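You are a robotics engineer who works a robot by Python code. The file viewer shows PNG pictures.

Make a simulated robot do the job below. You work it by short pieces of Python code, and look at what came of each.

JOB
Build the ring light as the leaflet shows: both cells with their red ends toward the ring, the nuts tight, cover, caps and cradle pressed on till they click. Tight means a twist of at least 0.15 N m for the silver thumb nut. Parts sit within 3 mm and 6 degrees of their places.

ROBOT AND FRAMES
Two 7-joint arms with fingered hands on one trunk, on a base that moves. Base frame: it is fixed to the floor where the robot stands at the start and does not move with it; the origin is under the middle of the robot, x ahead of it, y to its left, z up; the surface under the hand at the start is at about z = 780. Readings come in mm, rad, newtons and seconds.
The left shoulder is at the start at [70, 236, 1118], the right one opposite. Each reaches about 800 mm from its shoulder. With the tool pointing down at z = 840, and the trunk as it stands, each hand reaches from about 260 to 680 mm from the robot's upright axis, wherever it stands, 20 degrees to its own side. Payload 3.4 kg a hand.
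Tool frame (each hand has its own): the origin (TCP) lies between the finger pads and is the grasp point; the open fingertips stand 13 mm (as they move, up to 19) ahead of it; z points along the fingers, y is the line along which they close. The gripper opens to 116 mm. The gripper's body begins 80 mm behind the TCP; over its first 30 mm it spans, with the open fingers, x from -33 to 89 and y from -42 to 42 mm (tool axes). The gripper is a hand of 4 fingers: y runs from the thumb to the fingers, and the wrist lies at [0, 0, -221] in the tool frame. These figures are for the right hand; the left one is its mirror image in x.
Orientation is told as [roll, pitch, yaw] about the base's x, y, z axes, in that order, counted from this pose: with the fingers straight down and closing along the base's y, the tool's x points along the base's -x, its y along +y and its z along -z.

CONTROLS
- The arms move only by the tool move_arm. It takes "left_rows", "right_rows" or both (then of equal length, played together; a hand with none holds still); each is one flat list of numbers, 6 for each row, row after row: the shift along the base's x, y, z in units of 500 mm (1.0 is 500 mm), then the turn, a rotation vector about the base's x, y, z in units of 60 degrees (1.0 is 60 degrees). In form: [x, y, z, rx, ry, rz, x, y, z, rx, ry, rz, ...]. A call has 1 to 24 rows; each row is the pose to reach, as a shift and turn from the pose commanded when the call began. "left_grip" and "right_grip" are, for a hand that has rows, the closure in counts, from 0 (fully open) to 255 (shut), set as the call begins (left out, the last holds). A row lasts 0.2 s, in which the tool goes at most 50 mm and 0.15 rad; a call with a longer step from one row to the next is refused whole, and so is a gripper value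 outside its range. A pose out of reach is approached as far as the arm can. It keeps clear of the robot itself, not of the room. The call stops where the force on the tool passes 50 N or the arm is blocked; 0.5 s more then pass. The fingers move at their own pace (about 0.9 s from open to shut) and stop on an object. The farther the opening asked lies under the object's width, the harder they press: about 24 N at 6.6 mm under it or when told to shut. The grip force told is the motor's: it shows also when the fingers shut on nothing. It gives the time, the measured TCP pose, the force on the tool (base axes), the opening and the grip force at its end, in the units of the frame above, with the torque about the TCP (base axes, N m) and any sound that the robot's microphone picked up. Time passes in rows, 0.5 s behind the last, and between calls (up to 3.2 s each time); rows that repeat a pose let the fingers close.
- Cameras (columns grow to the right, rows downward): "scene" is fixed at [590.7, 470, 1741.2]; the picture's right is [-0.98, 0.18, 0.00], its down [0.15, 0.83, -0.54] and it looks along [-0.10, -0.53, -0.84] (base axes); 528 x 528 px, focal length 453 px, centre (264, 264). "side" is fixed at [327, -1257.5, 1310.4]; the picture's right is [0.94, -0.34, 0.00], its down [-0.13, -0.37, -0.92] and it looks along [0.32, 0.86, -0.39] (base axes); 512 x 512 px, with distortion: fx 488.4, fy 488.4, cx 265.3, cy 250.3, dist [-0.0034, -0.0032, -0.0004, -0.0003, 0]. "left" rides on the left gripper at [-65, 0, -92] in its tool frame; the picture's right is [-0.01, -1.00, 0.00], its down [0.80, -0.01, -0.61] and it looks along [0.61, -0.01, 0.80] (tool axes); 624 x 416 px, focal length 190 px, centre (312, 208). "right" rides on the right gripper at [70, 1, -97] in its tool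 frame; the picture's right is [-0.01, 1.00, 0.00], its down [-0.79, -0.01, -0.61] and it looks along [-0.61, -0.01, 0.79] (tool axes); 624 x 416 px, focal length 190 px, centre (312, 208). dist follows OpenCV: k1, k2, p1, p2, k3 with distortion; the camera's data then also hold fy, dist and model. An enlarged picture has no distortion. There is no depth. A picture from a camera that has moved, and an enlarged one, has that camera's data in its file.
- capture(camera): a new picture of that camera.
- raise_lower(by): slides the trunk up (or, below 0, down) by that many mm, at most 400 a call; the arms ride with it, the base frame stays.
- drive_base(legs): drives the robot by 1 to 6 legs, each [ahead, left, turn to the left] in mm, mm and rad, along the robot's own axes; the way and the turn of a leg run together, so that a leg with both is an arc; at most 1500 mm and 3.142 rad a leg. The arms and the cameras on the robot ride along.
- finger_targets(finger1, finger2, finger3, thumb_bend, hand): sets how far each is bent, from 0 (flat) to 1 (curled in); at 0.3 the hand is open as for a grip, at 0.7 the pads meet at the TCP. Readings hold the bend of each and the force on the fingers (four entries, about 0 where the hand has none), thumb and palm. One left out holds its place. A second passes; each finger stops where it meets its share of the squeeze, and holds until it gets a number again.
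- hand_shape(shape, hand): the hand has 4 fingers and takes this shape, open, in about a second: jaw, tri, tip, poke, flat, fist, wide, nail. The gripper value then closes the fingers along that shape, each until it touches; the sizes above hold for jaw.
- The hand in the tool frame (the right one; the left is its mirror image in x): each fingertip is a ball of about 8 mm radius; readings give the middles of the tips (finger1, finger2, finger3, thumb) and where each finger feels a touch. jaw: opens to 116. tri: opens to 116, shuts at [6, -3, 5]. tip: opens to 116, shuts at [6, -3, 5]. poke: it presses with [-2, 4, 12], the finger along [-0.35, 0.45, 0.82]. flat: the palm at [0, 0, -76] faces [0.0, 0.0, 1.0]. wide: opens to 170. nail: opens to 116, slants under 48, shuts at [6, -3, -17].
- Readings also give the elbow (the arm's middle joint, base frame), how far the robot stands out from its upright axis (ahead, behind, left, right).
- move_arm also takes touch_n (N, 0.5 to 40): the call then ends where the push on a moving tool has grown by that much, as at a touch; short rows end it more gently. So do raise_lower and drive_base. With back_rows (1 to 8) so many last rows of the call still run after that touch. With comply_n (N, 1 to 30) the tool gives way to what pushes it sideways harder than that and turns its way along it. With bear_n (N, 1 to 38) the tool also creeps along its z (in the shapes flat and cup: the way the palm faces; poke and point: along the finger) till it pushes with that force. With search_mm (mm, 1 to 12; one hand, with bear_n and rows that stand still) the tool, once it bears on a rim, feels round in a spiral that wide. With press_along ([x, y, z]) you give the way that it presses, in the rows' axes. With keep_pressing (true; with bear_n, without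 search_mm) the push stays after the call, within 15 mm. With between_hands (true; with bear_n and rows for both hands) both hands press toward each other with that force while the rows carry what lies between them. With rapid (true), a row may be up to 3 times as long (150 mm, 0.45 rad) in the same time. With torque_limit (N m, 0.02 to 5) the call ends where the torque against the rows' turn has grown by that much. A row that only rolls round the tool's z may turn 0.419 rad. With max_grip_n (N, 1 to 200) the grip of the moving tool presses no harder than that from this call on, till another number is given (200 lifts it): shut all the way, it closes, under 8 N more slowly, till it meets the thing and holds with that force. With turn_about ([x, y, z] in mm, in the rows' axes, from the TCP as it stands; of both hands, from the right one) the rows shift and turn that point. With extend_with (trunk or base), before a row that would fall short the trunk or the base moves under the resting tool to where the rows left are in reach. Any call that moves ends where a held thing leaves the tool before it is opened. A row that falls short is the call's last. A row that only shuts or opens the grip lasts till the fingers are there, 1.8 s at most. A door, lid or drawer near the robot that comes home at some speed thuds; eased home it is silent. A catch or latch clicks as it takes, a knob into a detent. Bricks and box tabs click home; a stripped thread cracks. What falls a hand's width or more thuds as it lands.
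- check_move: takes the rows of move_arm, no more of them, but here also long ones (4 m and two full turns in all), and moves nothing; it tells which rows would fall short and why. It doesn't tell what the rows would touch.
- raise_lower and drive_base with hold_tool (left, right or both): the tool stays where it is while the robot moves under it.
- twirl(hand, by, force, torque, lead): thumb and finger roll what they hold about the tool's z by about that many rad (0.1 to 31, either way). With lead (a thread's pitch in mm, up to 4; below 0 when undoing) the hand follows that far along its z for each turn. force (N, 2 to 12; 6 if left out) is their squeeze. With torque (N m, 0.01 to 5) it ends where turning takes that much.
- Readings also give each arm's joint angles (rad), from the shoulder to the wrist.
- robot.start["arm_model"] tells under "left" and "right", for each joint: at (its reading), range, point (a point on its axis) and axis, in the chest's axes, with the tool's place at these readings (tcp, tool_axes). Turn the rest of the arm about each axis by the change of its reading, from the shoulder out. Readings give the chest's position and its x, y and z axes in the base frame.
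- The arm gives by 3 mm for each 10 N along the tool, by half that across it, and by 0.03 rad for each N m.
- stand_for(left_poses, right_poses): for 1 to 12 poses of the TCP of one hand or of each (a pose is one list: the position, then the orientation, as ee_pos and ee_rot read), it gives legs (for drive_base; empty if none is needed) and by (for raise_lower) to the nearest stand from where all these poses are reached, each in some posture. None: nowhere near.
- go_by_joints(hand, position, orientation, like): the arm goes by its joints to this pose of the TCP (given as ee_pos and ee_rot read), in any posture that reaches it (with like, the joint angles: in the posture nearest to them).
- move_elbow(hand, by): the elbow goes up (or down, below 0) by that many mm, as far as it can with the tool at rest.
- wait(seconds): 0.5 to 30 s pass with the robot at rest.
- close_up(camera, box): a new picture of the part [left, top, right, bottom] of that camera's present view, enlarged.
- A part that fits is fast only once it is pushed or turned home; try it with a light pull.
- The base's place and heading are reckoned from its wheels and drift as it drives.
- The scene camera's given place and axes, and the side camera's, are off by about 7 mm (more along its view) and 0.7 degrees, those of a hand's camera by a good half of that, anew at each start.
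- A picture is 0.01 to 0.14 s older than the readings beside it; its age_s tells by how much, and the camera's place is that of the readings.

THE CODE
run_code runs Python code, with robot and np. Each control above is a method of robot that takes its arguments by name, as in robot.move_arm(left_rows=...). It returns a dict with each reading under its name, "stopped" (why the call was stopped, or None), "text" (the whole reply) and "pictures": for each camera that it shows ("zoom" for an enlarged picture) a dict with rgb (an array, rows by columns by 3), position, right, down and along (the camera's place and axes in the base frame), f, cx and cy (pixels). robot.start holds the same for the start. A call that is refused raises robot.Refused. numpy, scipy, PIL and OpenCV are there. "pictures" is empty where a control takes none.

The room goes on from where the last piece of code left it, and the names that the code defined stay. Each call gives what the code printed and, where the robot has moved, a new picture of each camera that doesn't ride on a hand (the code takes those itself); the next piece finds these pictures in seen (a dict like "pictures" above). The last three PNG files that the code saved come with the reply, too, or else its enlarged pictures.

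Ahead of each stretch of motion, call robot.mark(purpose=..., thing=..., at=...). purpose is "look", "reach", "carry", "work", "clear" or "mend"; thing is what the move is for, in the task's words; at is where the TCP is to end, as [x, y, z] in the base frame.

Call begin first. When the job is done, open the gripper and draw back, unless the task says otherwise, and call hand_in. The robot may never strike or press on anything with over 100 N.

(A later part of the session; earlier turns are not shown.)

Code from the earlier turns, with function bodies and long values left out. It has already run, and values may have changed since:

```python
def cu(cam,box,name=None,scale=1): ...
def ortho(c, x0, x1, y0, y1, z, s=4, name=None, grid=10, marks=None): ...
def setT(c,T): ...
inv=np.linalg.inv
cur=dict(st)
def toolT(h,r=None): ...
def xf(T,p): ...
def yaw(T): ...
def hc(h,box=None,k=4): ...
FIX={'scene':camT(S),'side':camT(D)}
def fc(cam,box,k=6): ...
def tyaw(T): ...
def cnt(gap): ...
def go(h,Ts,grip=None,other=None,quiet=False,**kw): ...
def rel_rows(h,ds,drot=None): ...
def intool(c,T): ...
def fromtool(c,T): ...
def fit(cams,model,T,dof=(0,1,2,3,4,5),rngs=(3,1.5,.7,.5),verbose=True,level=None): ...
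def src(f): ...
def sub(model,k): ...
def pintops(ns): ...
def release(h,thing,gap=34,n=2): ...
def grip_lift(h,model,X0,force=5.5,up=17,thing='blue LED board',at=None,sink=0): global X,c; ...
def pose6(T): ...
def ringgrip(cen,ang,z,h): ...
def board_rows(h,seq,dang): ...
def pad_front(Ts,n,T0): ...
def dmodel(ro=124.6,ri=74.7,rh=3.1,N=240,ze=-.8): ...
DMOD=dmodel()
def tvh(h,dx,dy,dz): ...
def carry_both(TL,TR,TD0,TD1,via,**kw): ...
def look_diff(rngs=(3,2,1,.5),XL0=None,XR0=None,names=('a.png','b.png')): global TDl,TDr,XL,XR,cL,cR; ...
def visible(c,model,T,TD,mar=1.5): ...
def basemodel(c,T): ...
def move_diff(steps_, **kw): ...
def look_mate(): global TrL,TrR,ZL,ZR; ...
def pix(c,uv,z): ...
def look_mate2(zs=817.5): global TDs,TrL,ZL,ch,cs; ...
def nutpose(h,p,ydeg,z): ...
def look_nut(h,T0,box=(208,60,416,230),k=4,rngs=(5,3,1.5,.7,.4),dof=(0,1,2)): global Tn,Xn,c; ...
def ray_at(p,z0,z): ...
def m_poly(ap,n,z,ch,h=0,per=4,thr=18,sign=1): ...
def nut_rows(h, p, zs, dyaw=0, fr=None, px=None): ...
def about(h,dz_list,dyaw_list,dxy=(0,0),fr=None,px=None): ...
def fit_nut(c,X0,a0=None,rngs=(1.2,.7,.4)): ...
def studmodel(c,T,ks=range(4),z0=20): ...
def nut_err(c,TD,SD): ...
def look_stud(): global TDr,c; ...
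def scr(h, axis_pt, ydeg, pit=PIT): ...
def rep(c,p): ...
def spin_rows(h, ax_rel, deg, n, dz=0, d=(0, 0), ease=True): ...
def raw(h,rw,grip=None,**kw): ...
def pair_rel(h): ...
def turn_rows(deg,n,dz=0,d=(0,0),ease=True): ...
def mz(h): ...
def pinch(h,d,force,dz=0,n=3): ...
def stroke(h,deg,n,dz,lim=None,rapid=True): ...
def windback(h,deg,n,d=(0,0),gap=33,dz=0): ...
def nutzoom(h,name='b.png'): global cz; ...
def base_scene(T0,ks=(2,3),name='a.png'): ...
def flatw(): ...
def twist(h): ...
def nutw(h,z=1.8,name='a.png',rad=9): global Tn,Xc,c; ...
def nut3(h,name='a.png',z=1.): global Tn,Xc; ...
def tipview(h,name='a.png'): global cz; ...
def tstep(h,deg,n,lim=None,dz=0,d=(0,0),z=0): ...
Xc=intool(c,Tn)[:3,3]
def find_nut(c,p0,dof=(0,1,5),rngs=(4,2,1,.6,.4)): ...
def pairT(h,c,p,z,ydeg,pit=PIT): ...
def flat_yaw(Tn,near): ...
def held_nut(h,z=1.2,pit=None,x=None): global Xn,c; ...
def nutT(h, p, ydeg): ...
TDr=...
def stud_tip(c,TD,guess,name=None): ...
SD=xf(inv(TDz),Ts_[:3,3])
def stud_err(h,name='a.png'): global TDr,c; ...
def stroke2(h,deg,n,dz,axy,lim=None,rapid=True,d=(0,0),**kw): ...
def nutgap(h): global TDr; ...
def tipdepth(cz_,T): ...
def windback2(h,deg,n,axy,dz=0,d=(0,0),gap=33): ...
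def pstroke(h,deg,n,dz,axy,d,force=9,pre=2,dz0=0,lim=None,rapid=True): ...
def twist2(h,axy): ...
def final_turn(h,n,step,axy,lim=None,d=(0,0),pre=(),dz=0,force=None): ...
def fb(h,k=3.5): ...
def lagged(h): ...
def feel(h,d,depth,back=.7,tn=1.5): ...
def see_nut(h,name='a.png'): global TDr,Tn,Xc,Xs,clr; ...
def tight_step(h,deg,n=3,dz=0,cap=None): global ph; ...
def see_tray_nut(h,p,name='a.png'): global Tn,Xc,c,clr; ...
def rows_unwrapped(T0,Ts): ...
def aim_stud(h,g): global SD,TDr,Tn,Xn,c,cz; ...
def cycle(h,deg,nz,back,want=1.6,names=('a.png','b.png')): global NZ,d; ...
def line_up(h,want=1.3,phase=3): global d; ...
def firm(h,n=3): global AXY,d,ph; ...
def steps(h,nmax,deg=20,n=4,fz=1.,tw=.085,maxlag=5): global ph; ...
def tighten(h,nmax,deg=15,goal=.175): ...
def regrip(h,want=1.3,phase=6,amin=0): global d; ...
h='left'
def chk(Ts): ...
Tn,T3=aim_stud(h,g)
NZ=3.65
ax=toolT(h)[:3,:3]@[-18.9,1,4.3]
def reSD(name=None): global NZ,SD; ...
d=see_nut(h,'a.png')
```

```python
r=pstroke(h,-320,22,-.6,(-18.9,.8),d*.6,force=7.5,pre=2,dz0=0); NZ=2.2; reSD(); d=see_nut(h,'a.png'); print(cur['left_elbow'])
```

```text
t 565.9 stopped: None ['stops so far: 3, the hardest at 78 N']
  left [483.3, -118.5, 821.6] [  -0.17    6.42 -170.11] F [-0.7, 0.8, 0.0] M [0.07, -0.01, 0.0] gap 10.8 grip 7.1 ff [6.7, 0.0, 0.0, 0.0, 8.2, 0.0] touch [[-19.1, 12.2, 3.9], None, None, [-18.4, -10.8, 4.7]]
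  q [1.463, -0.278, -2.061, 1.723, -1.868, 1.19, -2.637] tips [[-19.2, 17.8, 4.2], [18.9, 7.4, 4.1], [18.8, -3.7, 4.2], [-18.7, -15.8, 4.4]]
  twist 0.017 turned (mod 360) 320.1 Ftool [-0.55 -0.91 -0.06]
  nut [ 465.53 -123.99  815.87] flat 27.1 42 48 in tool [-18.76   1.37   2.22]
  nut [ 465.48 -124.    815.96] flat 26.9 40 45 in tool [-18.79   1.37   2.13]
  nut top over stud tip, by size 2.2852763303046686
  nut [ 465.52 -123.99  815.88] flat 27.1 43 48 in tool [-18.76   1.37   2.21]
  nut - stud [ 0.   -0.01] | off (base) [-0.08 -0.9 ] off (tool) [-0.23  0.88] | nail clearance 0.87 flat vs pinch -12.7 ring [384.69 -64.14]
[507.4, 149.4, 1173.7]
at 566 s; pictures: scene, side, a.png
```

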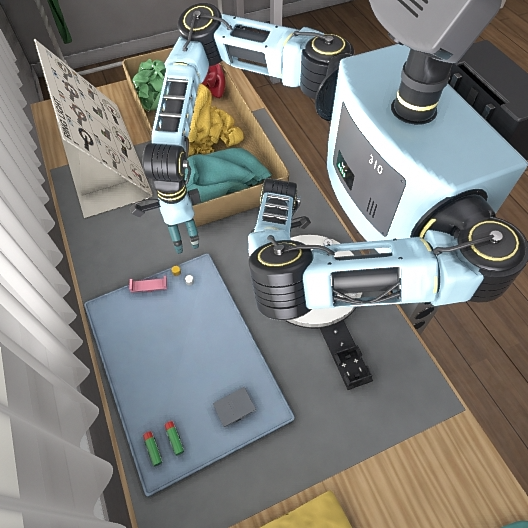

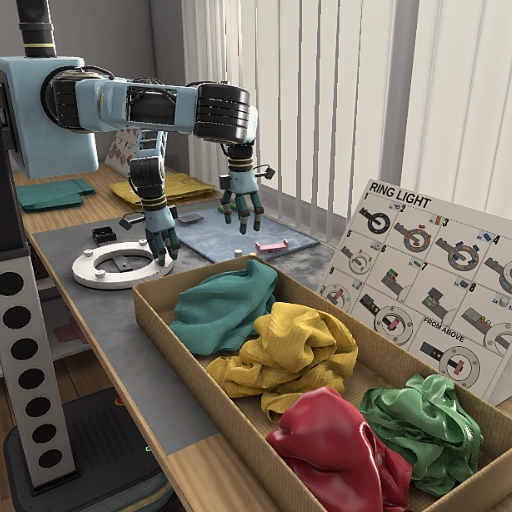

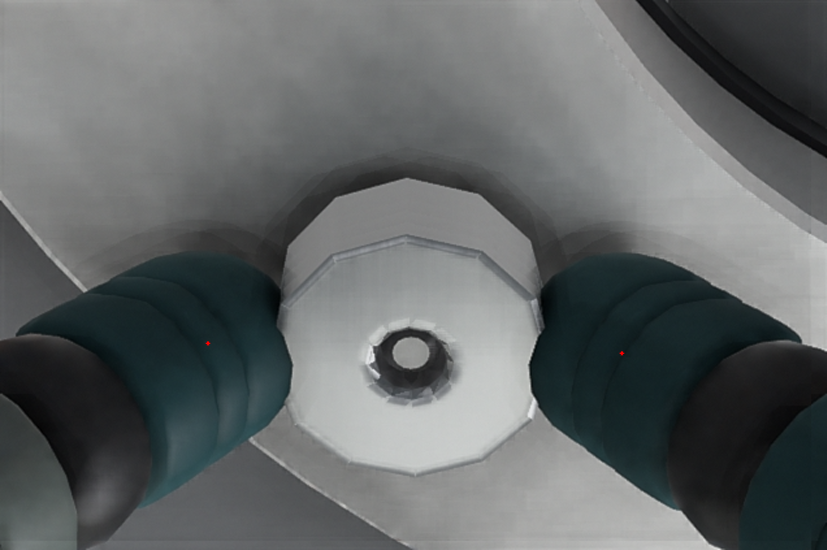

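```python
r=windback2(h,280,17,(-18.9,.8),dz=.7,d=d*.5,gap=32); d=see_nut(h,'b.png'); print(cur['left_elbow'])
```

```text
t 570.7 stopped: None ['stops so far: 3, the hardest at 78 N']
  left [471.7, -139.0, 822.7] [  0.23   6.47 110.18] F [-0.4, 0.7, 0.4] M [0.01, 0.01, 0.01] gap 31.0 grip 0.1 ff [0.0, 0.0, 0.1, 0.1, 0.0, 0.0] touch None
  q [0.771, -0.058, -1.6, 1.742, -2.393, 1.606, 1.892] tips [[-19.8, 24.1, 5.0], [18.8, 23.8, 5.1], [18.9, -24.4, 4.8], [-18.7, -24.0, 4.6]]
  nut [ 464.33 -123.79  815.47] flat 27.0 22 43 in tool [-18.78   1.19   3.98]
  nut - stud [0.25 0.45] | off (base) [-0.66 -0.19] off (tool) [-0.05  0.69] | nail clearance 2.63 flat vs pinch 6.9 ring [383.26 -64.42]
[433.1, 190.6, 1024.5]
at 571 s; pictures: scene, side, b.png
```

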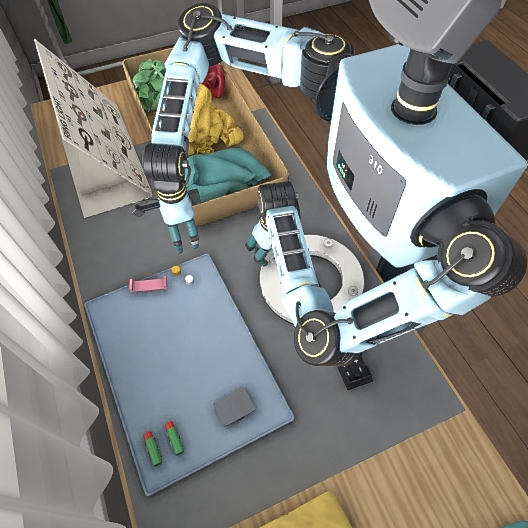

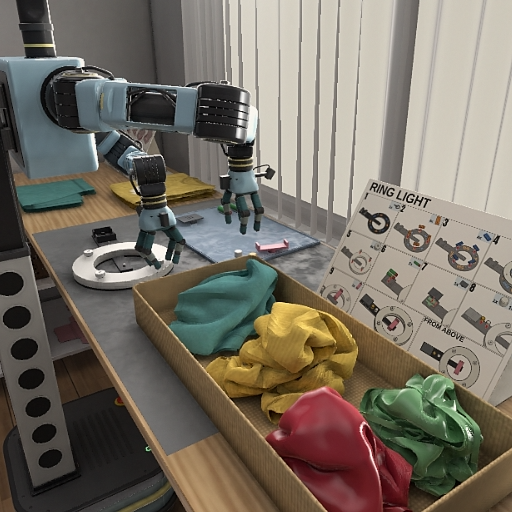

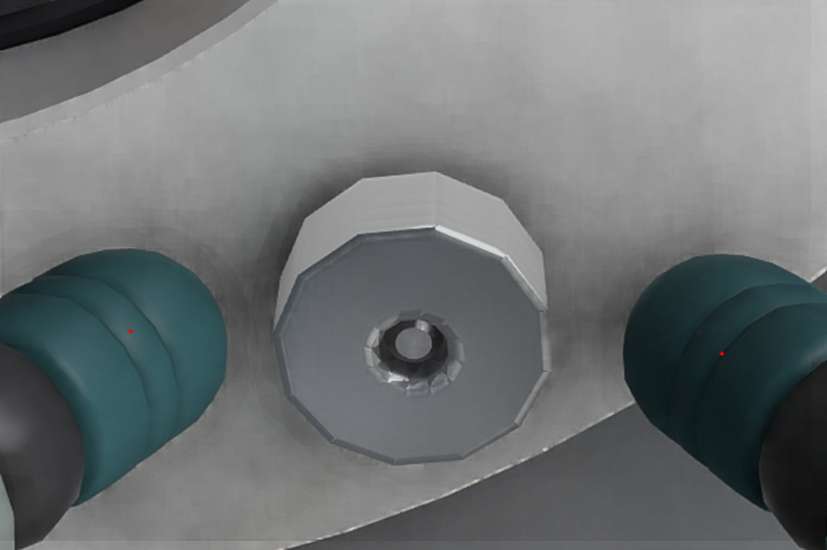

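```python
r=raw(h,[d[0]*.7/500,d[1]*.7/500,-.8/500,0,0,-2/60]*3,grip=cnt(9),max_grip_n=16,turn_about=[float(v) for v in toolT(h)[:3,:3]@[-18.9,.5,4.3]])
d=see_nut(h,'b.png'); ph=((np.degrees(yaw(Tn)-tyaw(toolT(h)))+15)%30-15)
tips=np.array(r[h+'_fingertips']); AXY=(float(np.clip(Xc[0]-.3,-19.5,-18.3)),float((tips[[0,3],1].mean()+Xc[1])/2)); good=tips[0,1]-tips[3,1]>30.5 and abs(Xc[0]+18.7)<1.4; print(good,AXY,ph)
```

```text
t 571.8 stopped: None ['stops so far: 3, the hardest at 78 N']
  left [471.5, -140.3, 821.4] [  0.23   6.3  108.29] F [1.4, 0.4, -1.4] M [0.0, 0.0, -0.02] gap 16.3 grip 16.4 ff [12.3, 0.0, 0.1, 0.0, 13.8, 0.0] touch [[-17.6, 11.3, 3.9], None, None, [-19.0, -10.7, 4.1]]
  q [0.777, -0.059, -1.607, 1.738, -2.386, 1.599, 1.862] tips [[-19.1, 16.7, 3.3], [18.5, 6.3, 1.0], [19.3, -5.3, -0.2], [-19.3, -15.8, 4.3]]
  nut [ 464.85 -123.04  815.4 ] flat 27.1 23 40 in tool [-18.96   0.6    2.7 ]
  nut - stud [0.2  0.39] | off (base) [-0.2   0.32] off (tool) [-0.36  0.09] | nail clearance 1.38 flat vs pinch 9.0 ring [383.83 -63.6 ]
True (-19.257309932238105, 0.5239550948566656) 8.765704354106134
at 572 s; pictures: scene, side, b.png
```

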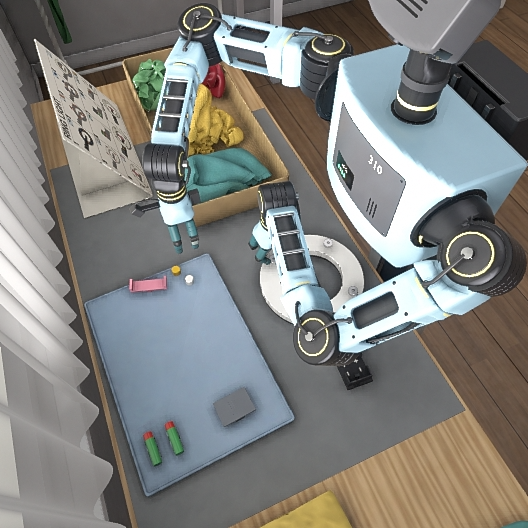

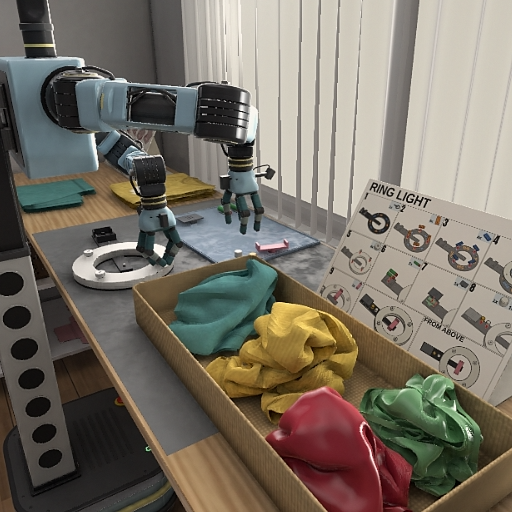

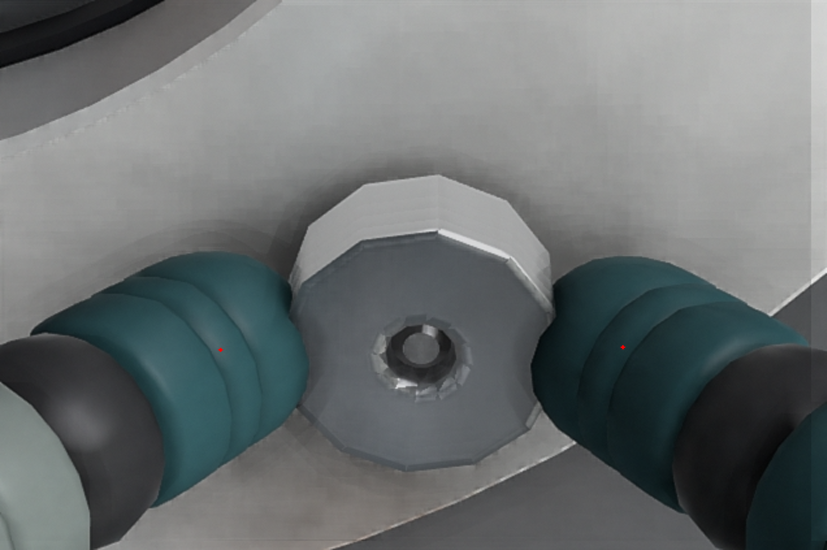

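```python
r=final_turn(h,18,8.3,AXY,lim=.16,dz=.3); NZ=1.85; ph=lagged(h); print(cur['left_elbow'])
```

```text
t 576.0 stopped: None ['stops so far: 3, the hardest at 78 N']
  left [448.8, -111.4, 822.1] [ -0.06   6.59 -41.2 ] F [0.2, 0.5, 0.7] M [-0.01, 0.01, 0.03] gap 15.0 grip 16.8 ff [15.8, 0.0, 0.0, 0.0, 15.1, 0.0] touch [[-19.3, 12.4, 5.2], None, None, [-18.8, -10.2, 4.5]]
  q [1.175, -0.169, -1.874, 1.679, -1.892, 1.459, -0.567] tips [[-19.1, 16.5, 5.2], [18.5, 6.3, 1.0], [19.3, -5.3, -0.2], [-18.6, -15.2, 4.2]]
  TWIST 0.02 turned 149.5 yaw -41.2 Ftool [ 0.26  0.51 -0.68]
  nut [ 465.59 -121.42  814.32] flat 0.9 22 34 in tool [-18.43   1.71   3.09]
  nut - stud [-0.26  0.33] | off (base) [0.65 1.03] off (tool) [0.19 1.21] | nail clearance 1.35 flat vs pinch 12.1 ring [385.02 -61.92]
[489.4, 171.3, 1107.2]
at 576 s; pictures: scene, side, a.png
```

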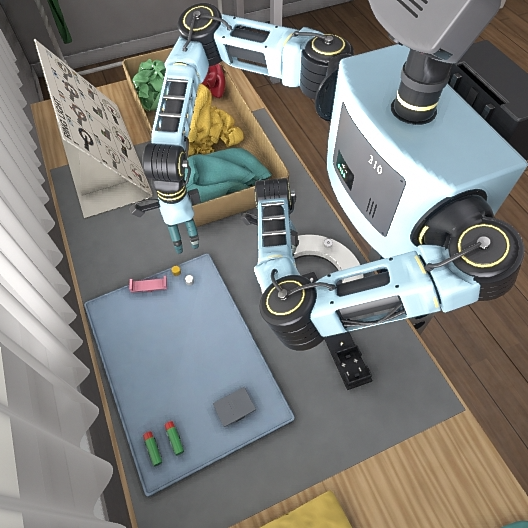

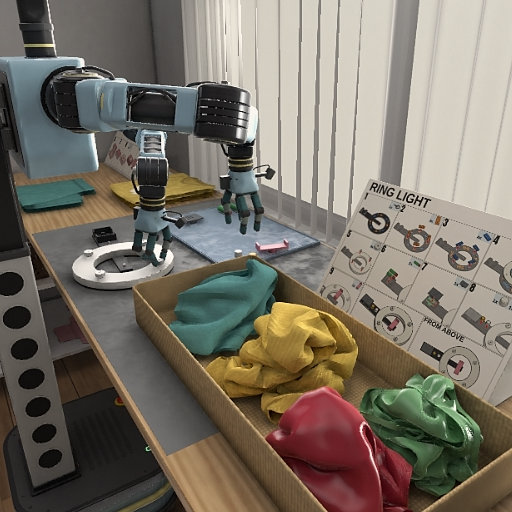

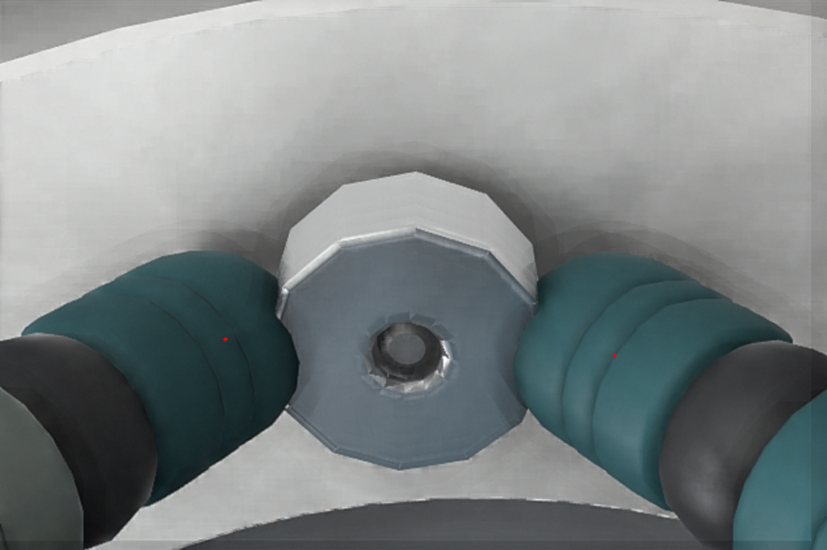

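```python
AXY=(-18.8,1.1); NZ=1.7
steps(h,3,deg=28,n=4)
```

```text
t 577.3 stopped: None ['stops so far: 3, the hardest at 78 N']
  left [456.8, -105.4, 821.9] [ -0.06   6.59 -69.21] F [-0.7, 2.7, 0.8] M [-0.02, -0.02, 0.03] gap 15.0 grip 16.0 ff [16.0, 0.0, 0.1, 0.0, 15.6, 0.1] touch [[-18.9, 11.9, 3.5], None, None, [-19.6, -10.3, 4.1]]
  q [1.227, -0.197, -1.913, 1.677, -1.883, 1.45, -1.026] tips [[-18.6, 17.0, 3.6], [18.5, 6.3, 1.0], [19.3, -5.3, -0.2], [-18.6, -15.2, 4.2]]
  TWIST 0.021 turned 28.0 yaw -69.2 Ftool [ 2.85  0.3  -0.48]
  nut [ 466.47 -122.3   815.04] flat 0.8 22 39 in tool [-18.74   1.59   2.78]
  nut - stud [-0.15 -0.35] | off (base) [1.07 0.24] off (tool) [-0.15  1.09] | nail clearance 0.94 flat vs pinch 10.4 ring [385.75 -62.09]
LAG -2.0
t 578.8 stopped: None ['stops so far: 3, the hardest at 78 N']
  left [466.6, -104.0, 821.0] [ -0.34   6.7  -97.75] F [1.2, -2.4, -0.6] M [0.06, 0.0, 0.05] gap 15.0 grip 16.2 ff [16.7, 0.0, 0.0, 0.0, 15.2, 0.0] touch [[-18.8, 12.6, 4.1], None, None, [-18.6, -10.2, 4.4]]
  q [1.297, -0.218, -1.958, 1.691, -1.876, 1.408, -1.48] tips [[-18.6, 17.0, 3.6], [18.5, 6.3, 1.0], [19.3, -5.3, -0.2], [-18.6, -15.2, 4.2]]
  TWIST 0.025 turned 28.5 yaw -97.7 Ftool [-2.27  1.51  0.33]
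  nut [ 466.43 -122.42  815.39] flat 4.5 22 44 in tool [-19.41   1.57   2.99]
  nut - stud [ 0.12 -0.09] | off (base) [ 0.96 -0.93] off (tool) [-0.79  1.08] | nail clearance 1.23 flat vs pinch 12.2 ring [385.47 -62.46]
LAG 2.2
t 580.3 stopped: None ['stops so far: 3, the hardest at 78 N']
  left [475.1, -107.0, 821.4] [   0.06    6.47 -125.54] F [0.2, -1.0, 0.6] M [0.0, -0.01, 0.08] gap 14.8 grip 16.2 ff [16.9, 0.0, 0.0, 0.0, 15.5, 0.0] touch [[-19.4, 12.1, 4.2], None, None, [-17.2, -9.4, 3.7]]
  q [1.358, -0.239, -1.998, 1.709, -1.885, 1.342, -1.92] tips [[-18.6, 17.0, 3.6], [18.5, 6.3, 1.0], [19.3, -5.3, -0.2], [-17.9, -14.8, 4.1]]
  TWIST 0.067 turned 27.8 yaw -125.5 Ftool [-0.63  0.74 -0.67]
  nut [ 466.39 -122.25  815.2 ] flat 6.1 27 44 in tool [-18.81   1.69   2.83]
  nut - stud [ 0.1  -0.04] | off (base) [ 0.85 -0.87] off (tool) [-0.21  1.19] | nail clearance 0.99 flat vs pinch 11.7 ring [385.45 -62.34]
LAG -0.6
at 580 s; pictures: scene, side, a.png
```

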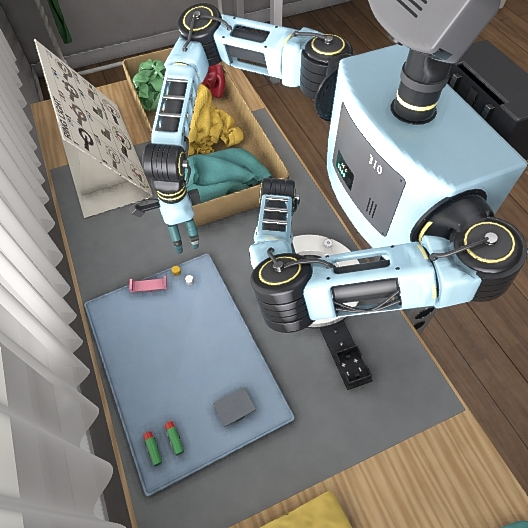

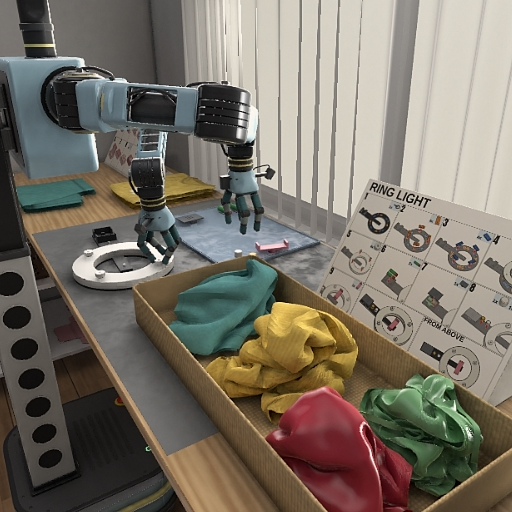

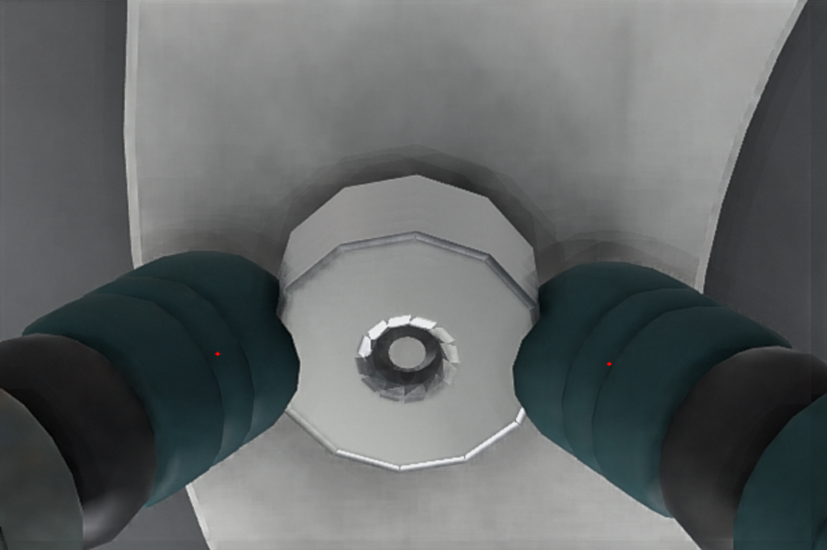

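```python
NZ=1.6
tighten(h,3,deg=15,goal=.18)
```

```text
t 581.5 stopped: None ['stops so far: 3, the hardest at 78 N']
  left [478.0, -109.2, 821.5] [   0.      6.47 -140.43] F [2.1, -0.9, 1.0] M [0.0, -0.02, 0.13] gap 14.8 grip 22.0 ff [22.0, 0.1, 0.0, 0.0, 20.0, 0.0] touch [[-18.0, 12.9, 4.0], None, None, [-18.0, -10.1, 4.0]]
  q [1.389, -0.251, -2.018, 1.716, -1.888, 1.302, -2.157] tips [[-18.6, 17.0, 3.6], [18.5, 6.3, 1.0], [19.3, -5.3, -0.2], [-18.1, -16.2, 4.2]]
  nut [ 466.25 -123.35  814.99] flat 22.5 35 43 in tool [-18.74   1.82   2.74]
  nut - stud [ 0.05 -0.11] | off (base) [ 0.72 -1.12] off (tool) [-0.16  1.32] | nail clearance 0.79 flat vs pinch 13.1 ring [385.38 -63.39]
  TWIST 0.092 turned 14.9 LAG 1.3 yaw -140.4 Ftool [ 1.15  2.03 -0.88]
t 582.6 stopped: None ['stops so far: 3, the hardest at 78 N']
  left [481.3, -113.1, 821.9] [  -0.34    6.3  -155.1 ] F [1.0, 1.2, 1.4] M [-0.01, 0.02, 0.1] gap 14.9 grip 22.0 ff [22.2, 0.1, 0.1, 0.0, 23.3, 0.1] touch [[-19.8, 12.6, 3.7], None, None, [-18.7, -10.2, 4.3]]
  q [1.396, -0.255, -2.028, 1.712, -1.901, 1.272, -2.407] tips [[-18.6, 17.0, 3.6], [18.5, 6.3, 1.0], [19.3, -5.3, -0.2], [-18.1, -16.2, 4.2]]
  nut [ 466.55 -125.28  815.24] flat 10.4 41 43 in tool [-19.03   1.56   2.37]
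  nut - stud [0.11 0.03] | off (base) [ 0.02 -1.17] off (tool) [-0.47  1.07] | nail clearance 0.46 flat vs pinch -14.3 ring [385.6  -65.48]
  TWIST 0.111 turned 14.7 LAG 2.6 yaw -155.1 Ftool [ 1.56 -0.67 -1.23]
t 583.8 stopped: None ['stops so far: 3, the hardest at 78 N']
  left [482.8, -118.6, 820.3] [  -0.17    6.7  -170.11] F [1.1, 1.5, 0.4] M [0.01, -0.04, 0.15] gap 14.7 grip 21.3 ff [21.7, 0.0, 0.0, 0.0, 22.7, 0.0] touch [[-18.6, 12.4, 3.5], None, None, [-18.3, -10.4, 4.7]]
  q [1.426, -0.265, -2.046, 1.723, -1.904, 1.225, -2.641] tips [[-18.6, 17.0, 3.6], [18.5, 6.3, 1.0], [19.3, -5.3, -0.2], [-18.1, -16.2, 4.2]]
  nut [ 466.52 -124.46  816.01] flat 26.8 42 46 in tool [-18.73   1.56   2.79]
  nut - stud [ 0.04 -0.05] | off (base) [ 0.04 -1.07] off (tool) [-0.14  1.06] | nail clearance 0.85 flat vs pinch -12.9 ring [385.66 -64.57]
  TWIST 0.172 turned 15.0 LAG 1.4 yaw -170.1 Ftool [ 1.38 -1.29 -0.24]
at 584 s; pictures: scene, side, a.png
```

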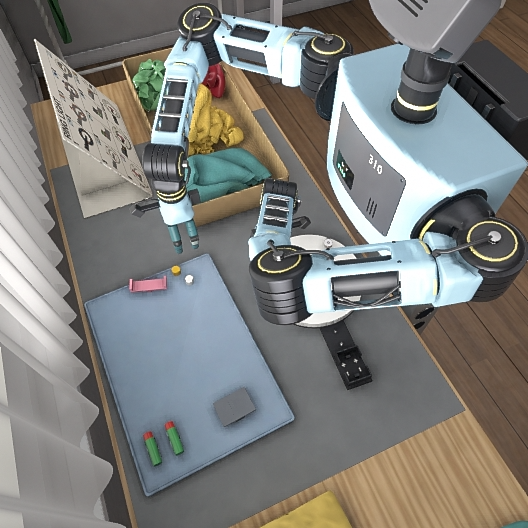

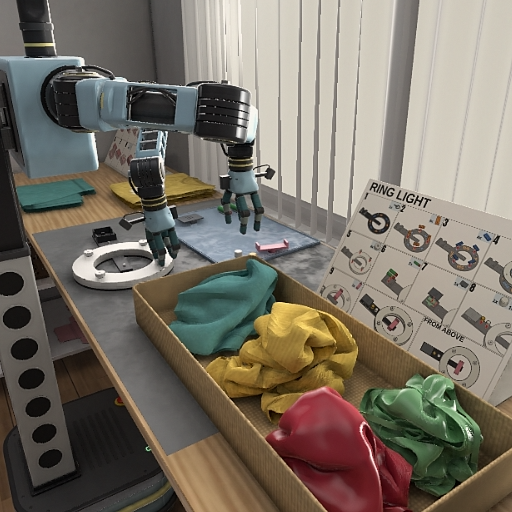

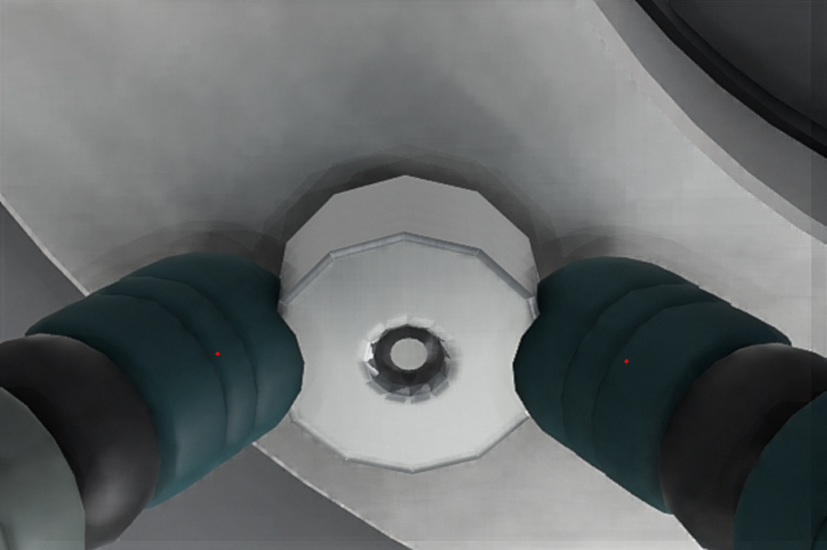

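```python
r=tight_step(h,16,n=3,dz=.1,cap=23)
```

```text
t 585.0 stopped: None ['stops so far: 3, the hardest at 78 N']
  left [484.1, -123.3, 822.4] [  0.06   6.47 173.78] F [2.2, -1.7, 0.1] M [-0.02, -0.01, 0.09] gap 14.8 grip 20.0 ff [20.1, 0.0, 0.0, 0.0, 16.5, 0.0] touch [[-19.5, 11.5, 4.4], None, None, [-20.6, -9.4, 4.3]]
  q [1.456, -0.264, -2.059, 1.733, -1.894, 1.164, -2.911] tips [[-18.6, 17.0, 3.6], [18.5, 6.3, 1.0], [19.3, -5.3, -0.2], [-18.5, -14.2, 3.8]]
  nut [ 462.27 -124.9   815.2 ] flat 23.1 26 42 in tool [-23.09   2.24   2.35]
  nut - stud [-0.8  -1.14] | off (base) [-4.68 -1.23] off (tool) [-4.49  1.74] | nail clearance 0.9 flat vs pinch -0.6 ring [382.25 -63.92]
  TWIST 0.061 turned 16.1 LAG 12.4 yaw 173.8 Ftool [2.37 1.45 0.17]
at 585 s; pictures: scene, side, a.png
```

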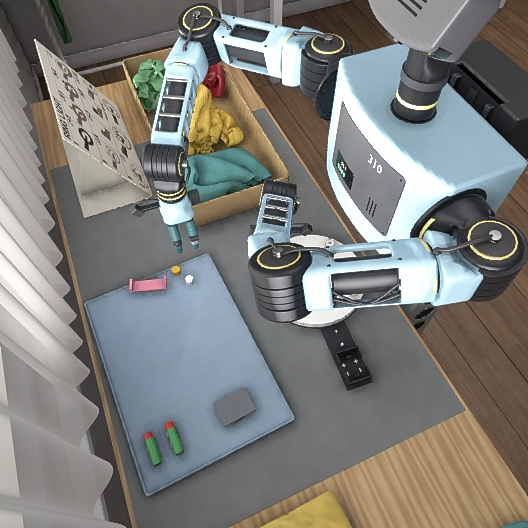

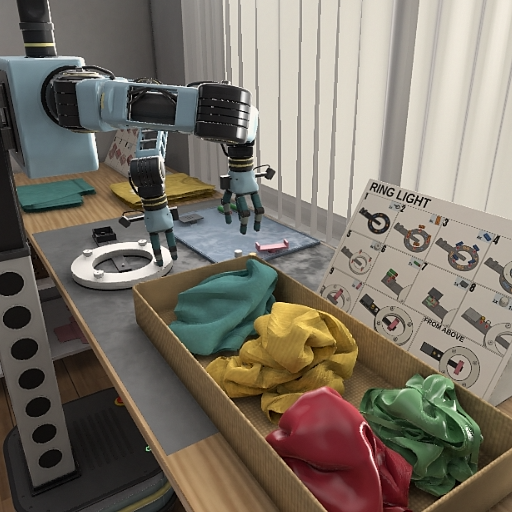

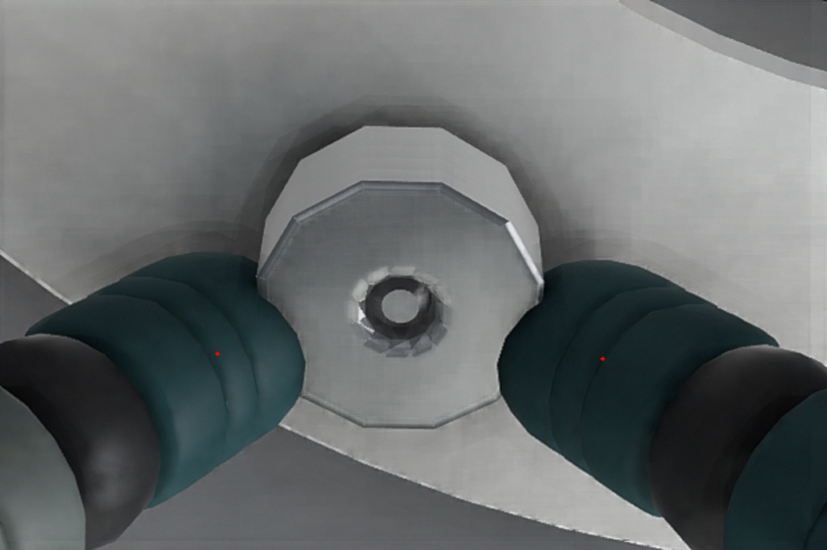

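```python
reSD(); d=see_nut(h,None); d=d*1.25
r=regrip(h,want=1.7,phase=6,amin=25)
```

```text
nut [ 462.28 -124.9   815.2 ] flat 23.1 25 42 in tool [-23.09   2.24   2.35]
  nut [ 461.48 -124.8   816.97] flat 23.1 33 38 in tool [-23.69   2.22   0.5 ]
  nut top over stud tip, by size 3.3689646565779867
  nut [ 462.28 -124.91  815.2 ] flat 23.1 25 44 in tool [-23.09   2.24   2.35]
  nut - stud [ 0.   -0.01] | off (base) [-4.68 -1.23] off (tool) [-4.49  1.74] | nail clearance 0.9 flat vs pinch -0.6 ring [382.25 -63.92]
t 587.7 stopped: None ['stops so far: 3, the hardest at 78 N']
  left [472.2, -106.3, 822.6] [  -0.29    6.25 -133.16] F [0.3, 1.1, 0.3] M [0.02, 0.02, -0.03] gap 30.8 grip 0.1 ff [0.0, 0.1, 0.0, 0.0, 0.0, 0.1] touch None
  q [1.375, -0.236, -2.004, 1.731, -1.887, 1.328, -2.035] tips [[-19.0, 24.0, 5.4], [19.4, 24.0, 4.6], [19.5, -23.7, 4.4], [-17.6, -22.4, 5.1]]
  nut [ 454.01 -121.17  815.11] flat 23.4 32 55 in tool [-25.17  -4.32   2.42]
  nut - stud [-0.69 -1.03] | off (base) [-8.01 -1.48] off (tool) [-6.53 -4.82] | nail clearance 1.18 flat vs pinch 6.7 ring [374.65 -59.16]
at 588 s; pictures: scene, side, a.png
```

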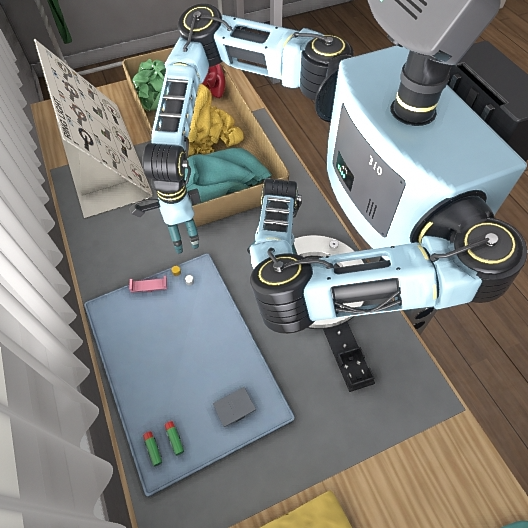

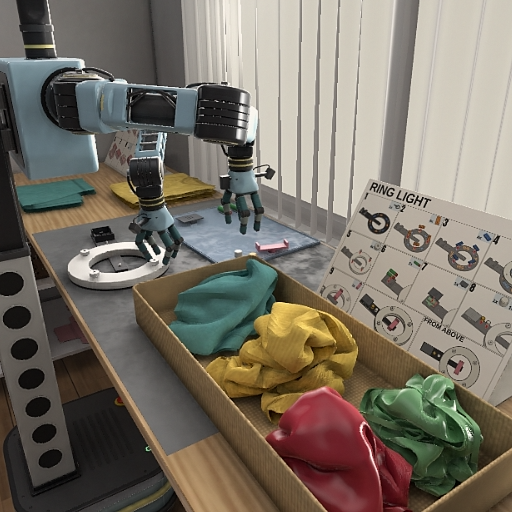

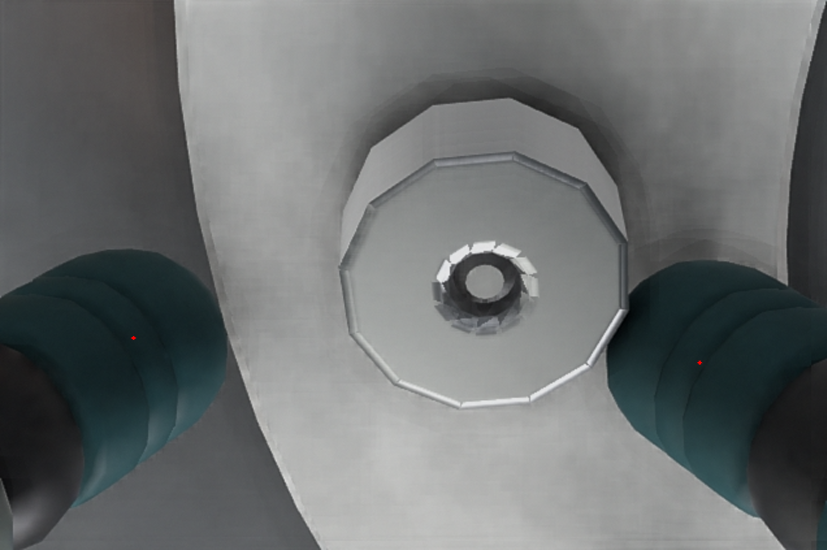

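```python
cs=fc('scene',(230,190,430,410),3)
ortho(cs,170,560,-230,260,783,s=2,name='a.png',grid=20)
cu('side',(30,200,200,330),'b.png')
```

```text
at 588 s; pictures: a.png, b.png
```

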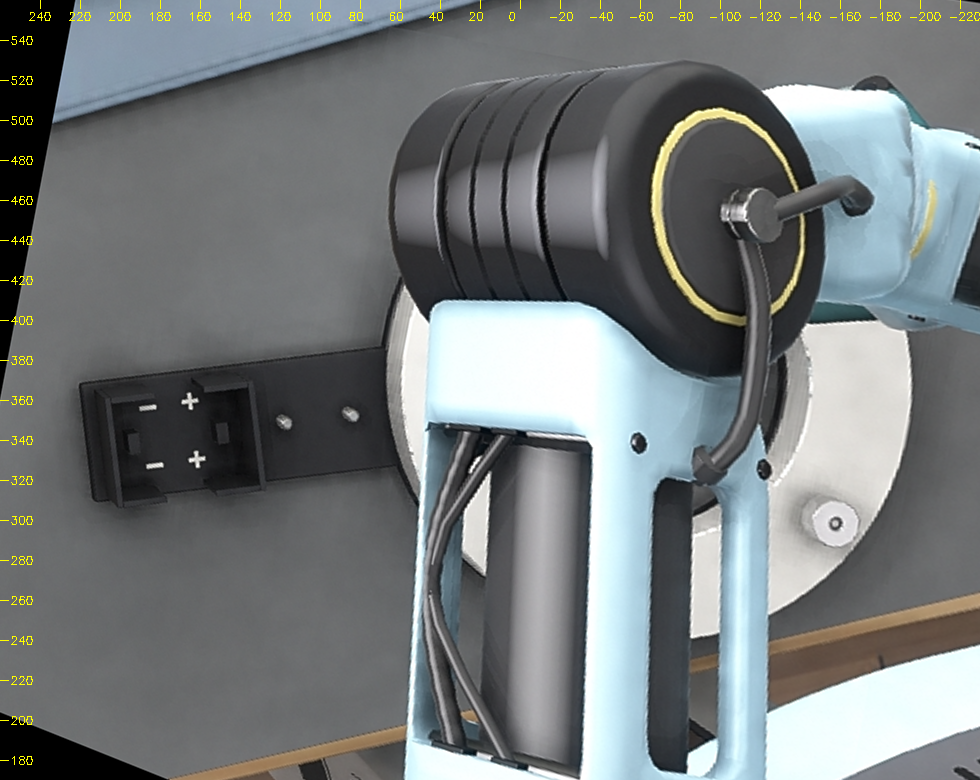

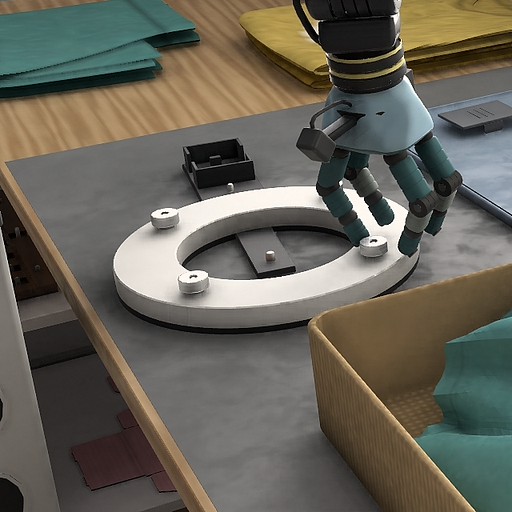

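```python
c0=setT(dict(robot.start['pictures']['scene']),FIX['scene'])
ortho(c0,170,620,-230,300,784,s=2,name='a.png',grid=20,marks=[TDr[:2,3]])
```

```text
at 588 s; pictures: a.png
```

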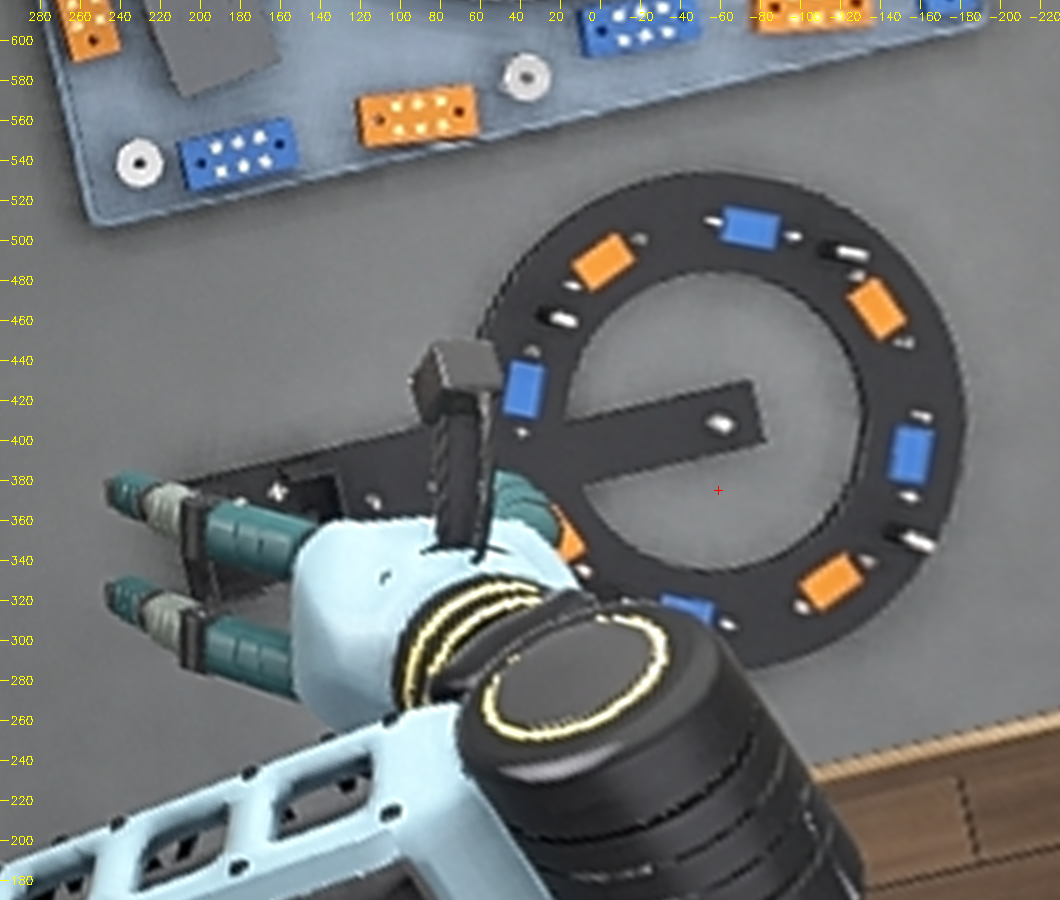

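```python
reSD(); d=see_nut(h,None)
ax=toolT(h)[:3,:3]@[-18.9,.5,4.3]; dz=1.7-clr
rw=[[d[0]*.5,d[1]*.5,dz,0],[d[0],d[1],dz,3]]+[[d[0],d[1],dz,a] for a in(11,19.5,28,36.5,45,53.5,60)]
r=raw(h,[float(v) for q in rw for v in(q[0]/500,q[1]/500,q[2]/500,0,0,q[3]/60)],turn_about=[float(v) for v in ax]); d=see_nut(h,'a.png')
```

```text
nut [ 454.02 -121.17  815.11] flat 23.4 32 55 in tool [-25.16  -4.32   2.42]
  nut [ 453.88 -121.34  815.62] flat 23.1 34 55 in tool [-25.33  -4.3    1.88]
  nut top over stud tip, by size 2.1197755452578804
  nut [ 454.02 -121.17  815.1 ] flat 23.4 32 55 in tool [-25.16  -4.32   2.42]
  nut - stud [ 0.01 -0.  ] | off (base) [-8.01 -1.47] off (tool) [-6.53 -4.82] | nail clearance 1.19 flat vs pinch 6.7 ring [374.65 -59.15]
t 590.1 stopped: None ['stops so far: 3, the hardest at 78 N']
  left [446.3, -102.6, 822.9] [  0.     6.47 -72.99] F [-1.4, 0.3, 0.1] M [-0.01, -0.01, -0.01] gap 30.8 grip 0.0 ff [0.1, 0.1, 0.1, 0.0, 0.0, 0.1] touch None
  q [1.237, -0.19, -1.929, 1.73, -1.895, 1.447, -1.042] tips [[-19.0, 24.0, 5.4], [19.4, 24.0, 4.6], [19.5, -23.7, 4.4], [-17.6, -22.4, 5.1]]
  nut [ 454.74 -119.66  814.63] flat 22.7 26 47 in tool [-19.06   0.65   3.57]
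  nut - stud [-0.13 -0.17] | off (base) [ 0.24 -0.31] off (tool) [-0.37  0.14] | nail clearance 1.65 flat vs pinch 5.9 ring [375.5 -57.5]
at 590 s; pictures: scene, side, a.png
```

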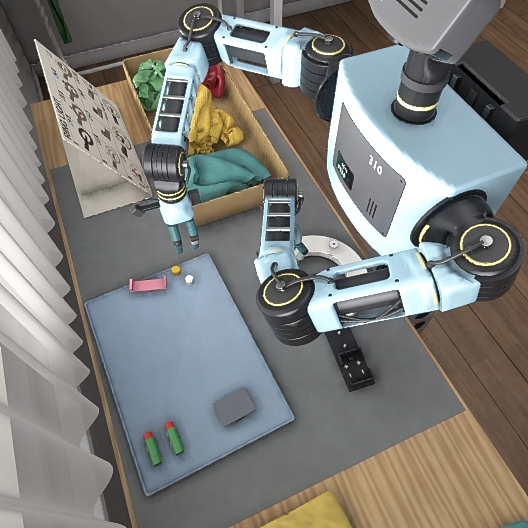

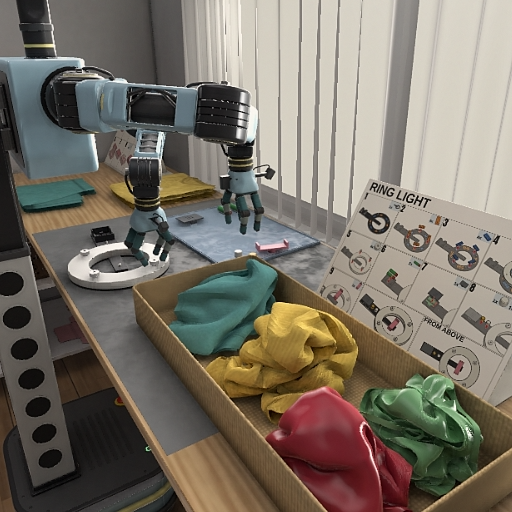

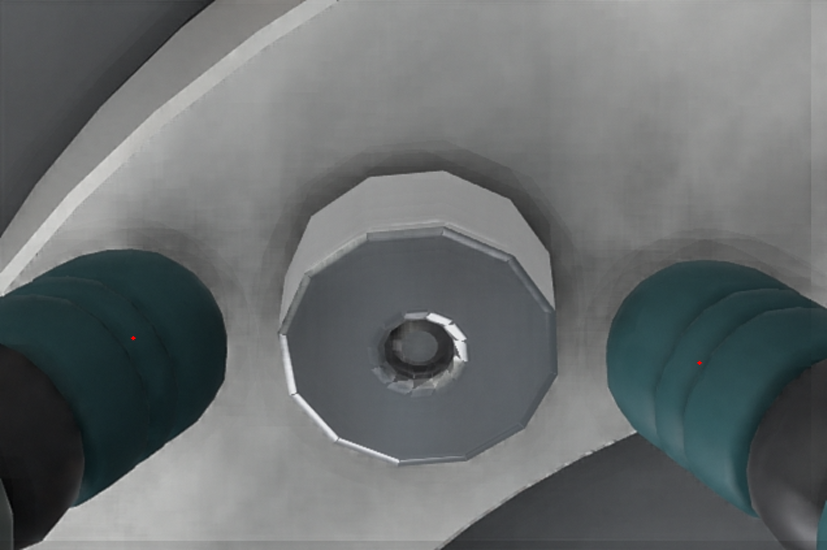

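```python
d=d+(toolT(h)[:3,:3]@[-1.1,0,0])[:2]
good=firm(h); print(good,AXY,ph)
if good:
    p=toolT(h)[:3,3]; robot.mark(purpose='mend',thing='ring light base',at=[float(p[0]+21),float(p[1]+4),float(p[2])])
    r=go(h,rel_rows(h,[[21*s,4.5*s,.2] for s in(.08,.25,.5,.75,.92,1)]))
    TDr[:2,3]+=[16,1]; c_=hc(h,(104,0,520,330),3); TDr,_=fit(c_,DMOD[:2],TDr,dof=(0,1,2,3,4),rngs=(8,4,2,1,.5),level=.2)
    cz_=hc(h,(258,128,360,196),6); TDz=fromtool(cz_,intool(c_,TDr)); T=find_nut(cz_,xf(fromtool(cz_,np.eye(4)),Xc),rngs=(3,2,1,.6,.4,.3)); SD=np.r_[xf(inv(TDz),T[:3,3])[:2],SD[2]]; ph=lagged(h)
```

```text
t 591.4 stopped: None ['stops so far: 3, the hardest at 78 N']
  left [448.0, -103.6, 822.9] [  0.17   6.47 -73.22] F [-0.5, -0.1, 1.0] M [0.0, 0.05, -0.02] gap 17.1 grip 15.8 ff [13.8, 0.0, 0.0, 0.0, 14.6, 0.0] touch [[-17.8, 11.1, 4.9], None, None, [-19.0, -11.5, 3.5]]
  q [1.236, -0.195, -1.927, 1.723, -1.894, 1.447, -1.049] tips [[-19.8, 16.1, 3.7], [19.5, 6.4, 1.0], [18.7, -5.7, 1.3], [-18.3, -17.0, 3.9]]
  nut [ 453.8  -119.49  815.6 ] flat 23.3 21 37 in tool [-17.51   0.37   3.69]
  nut - stud [-0.18 -0.24] | off (base) [-0.46  1.09] off (tool) [ 1.17 -0.13] | nail clearance 1.61 flat vs pinch 6.7 ring [374.6  -57.25]
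True (-18.3, -0.038176418151385505) 6.545468045811518
t 593.0 stopped: None ['stops so far: 3, the hardest at 78 N']
  left [467.8, -99.2, 822.5] [  0.06   6.59 -73.22] F [-2.3, 1.9, -0.4] M [0.04, 0.03, -0.03] gap 15.6 grip 16.2 ff [13.4, 0.0, 0.1, 0.1, 16.0, 0.1] touch [[-19.0, 10.3, 3.4], None, None, [-17.8, -11.8, 3.4]]
  err [1.2 0.1 0.6] [-0.08 -0.14 -0.01] q [1.251, -0.173, -1.915, 1.686, -1.876, 1.438, -1.11] chest z 1215.0
  tips [[-19.6, 13.8, 3.4], [18.9, 4.5, 0.5], [19.2, -4.1, 0.7], [-17.4, -15.2, 3.3]]
  fit [389.78 -56.62 802.21] [0.16 0.2  0.02] n 126 inl 119 med 0.14
  nut [ 472.84 -113.68  814.88] flat 26.8 18 38 in tool [-17.08  -0.27   3.74]
  nut [ 472.82 -113.6   814.7 ] flat 26.8 18 33 in tool [-17.02  -0.27   3.94]
  nut - stud [-0.01  0.08] | off (base) [-1.23  1.4 ] off (tool) [ 1.68 -0.77] | nail clearance 1.79 flat vs pinch 10.1 ring [389.78 -56.62]
at 593 s; pictures: scene, side, b.png, a.png
```

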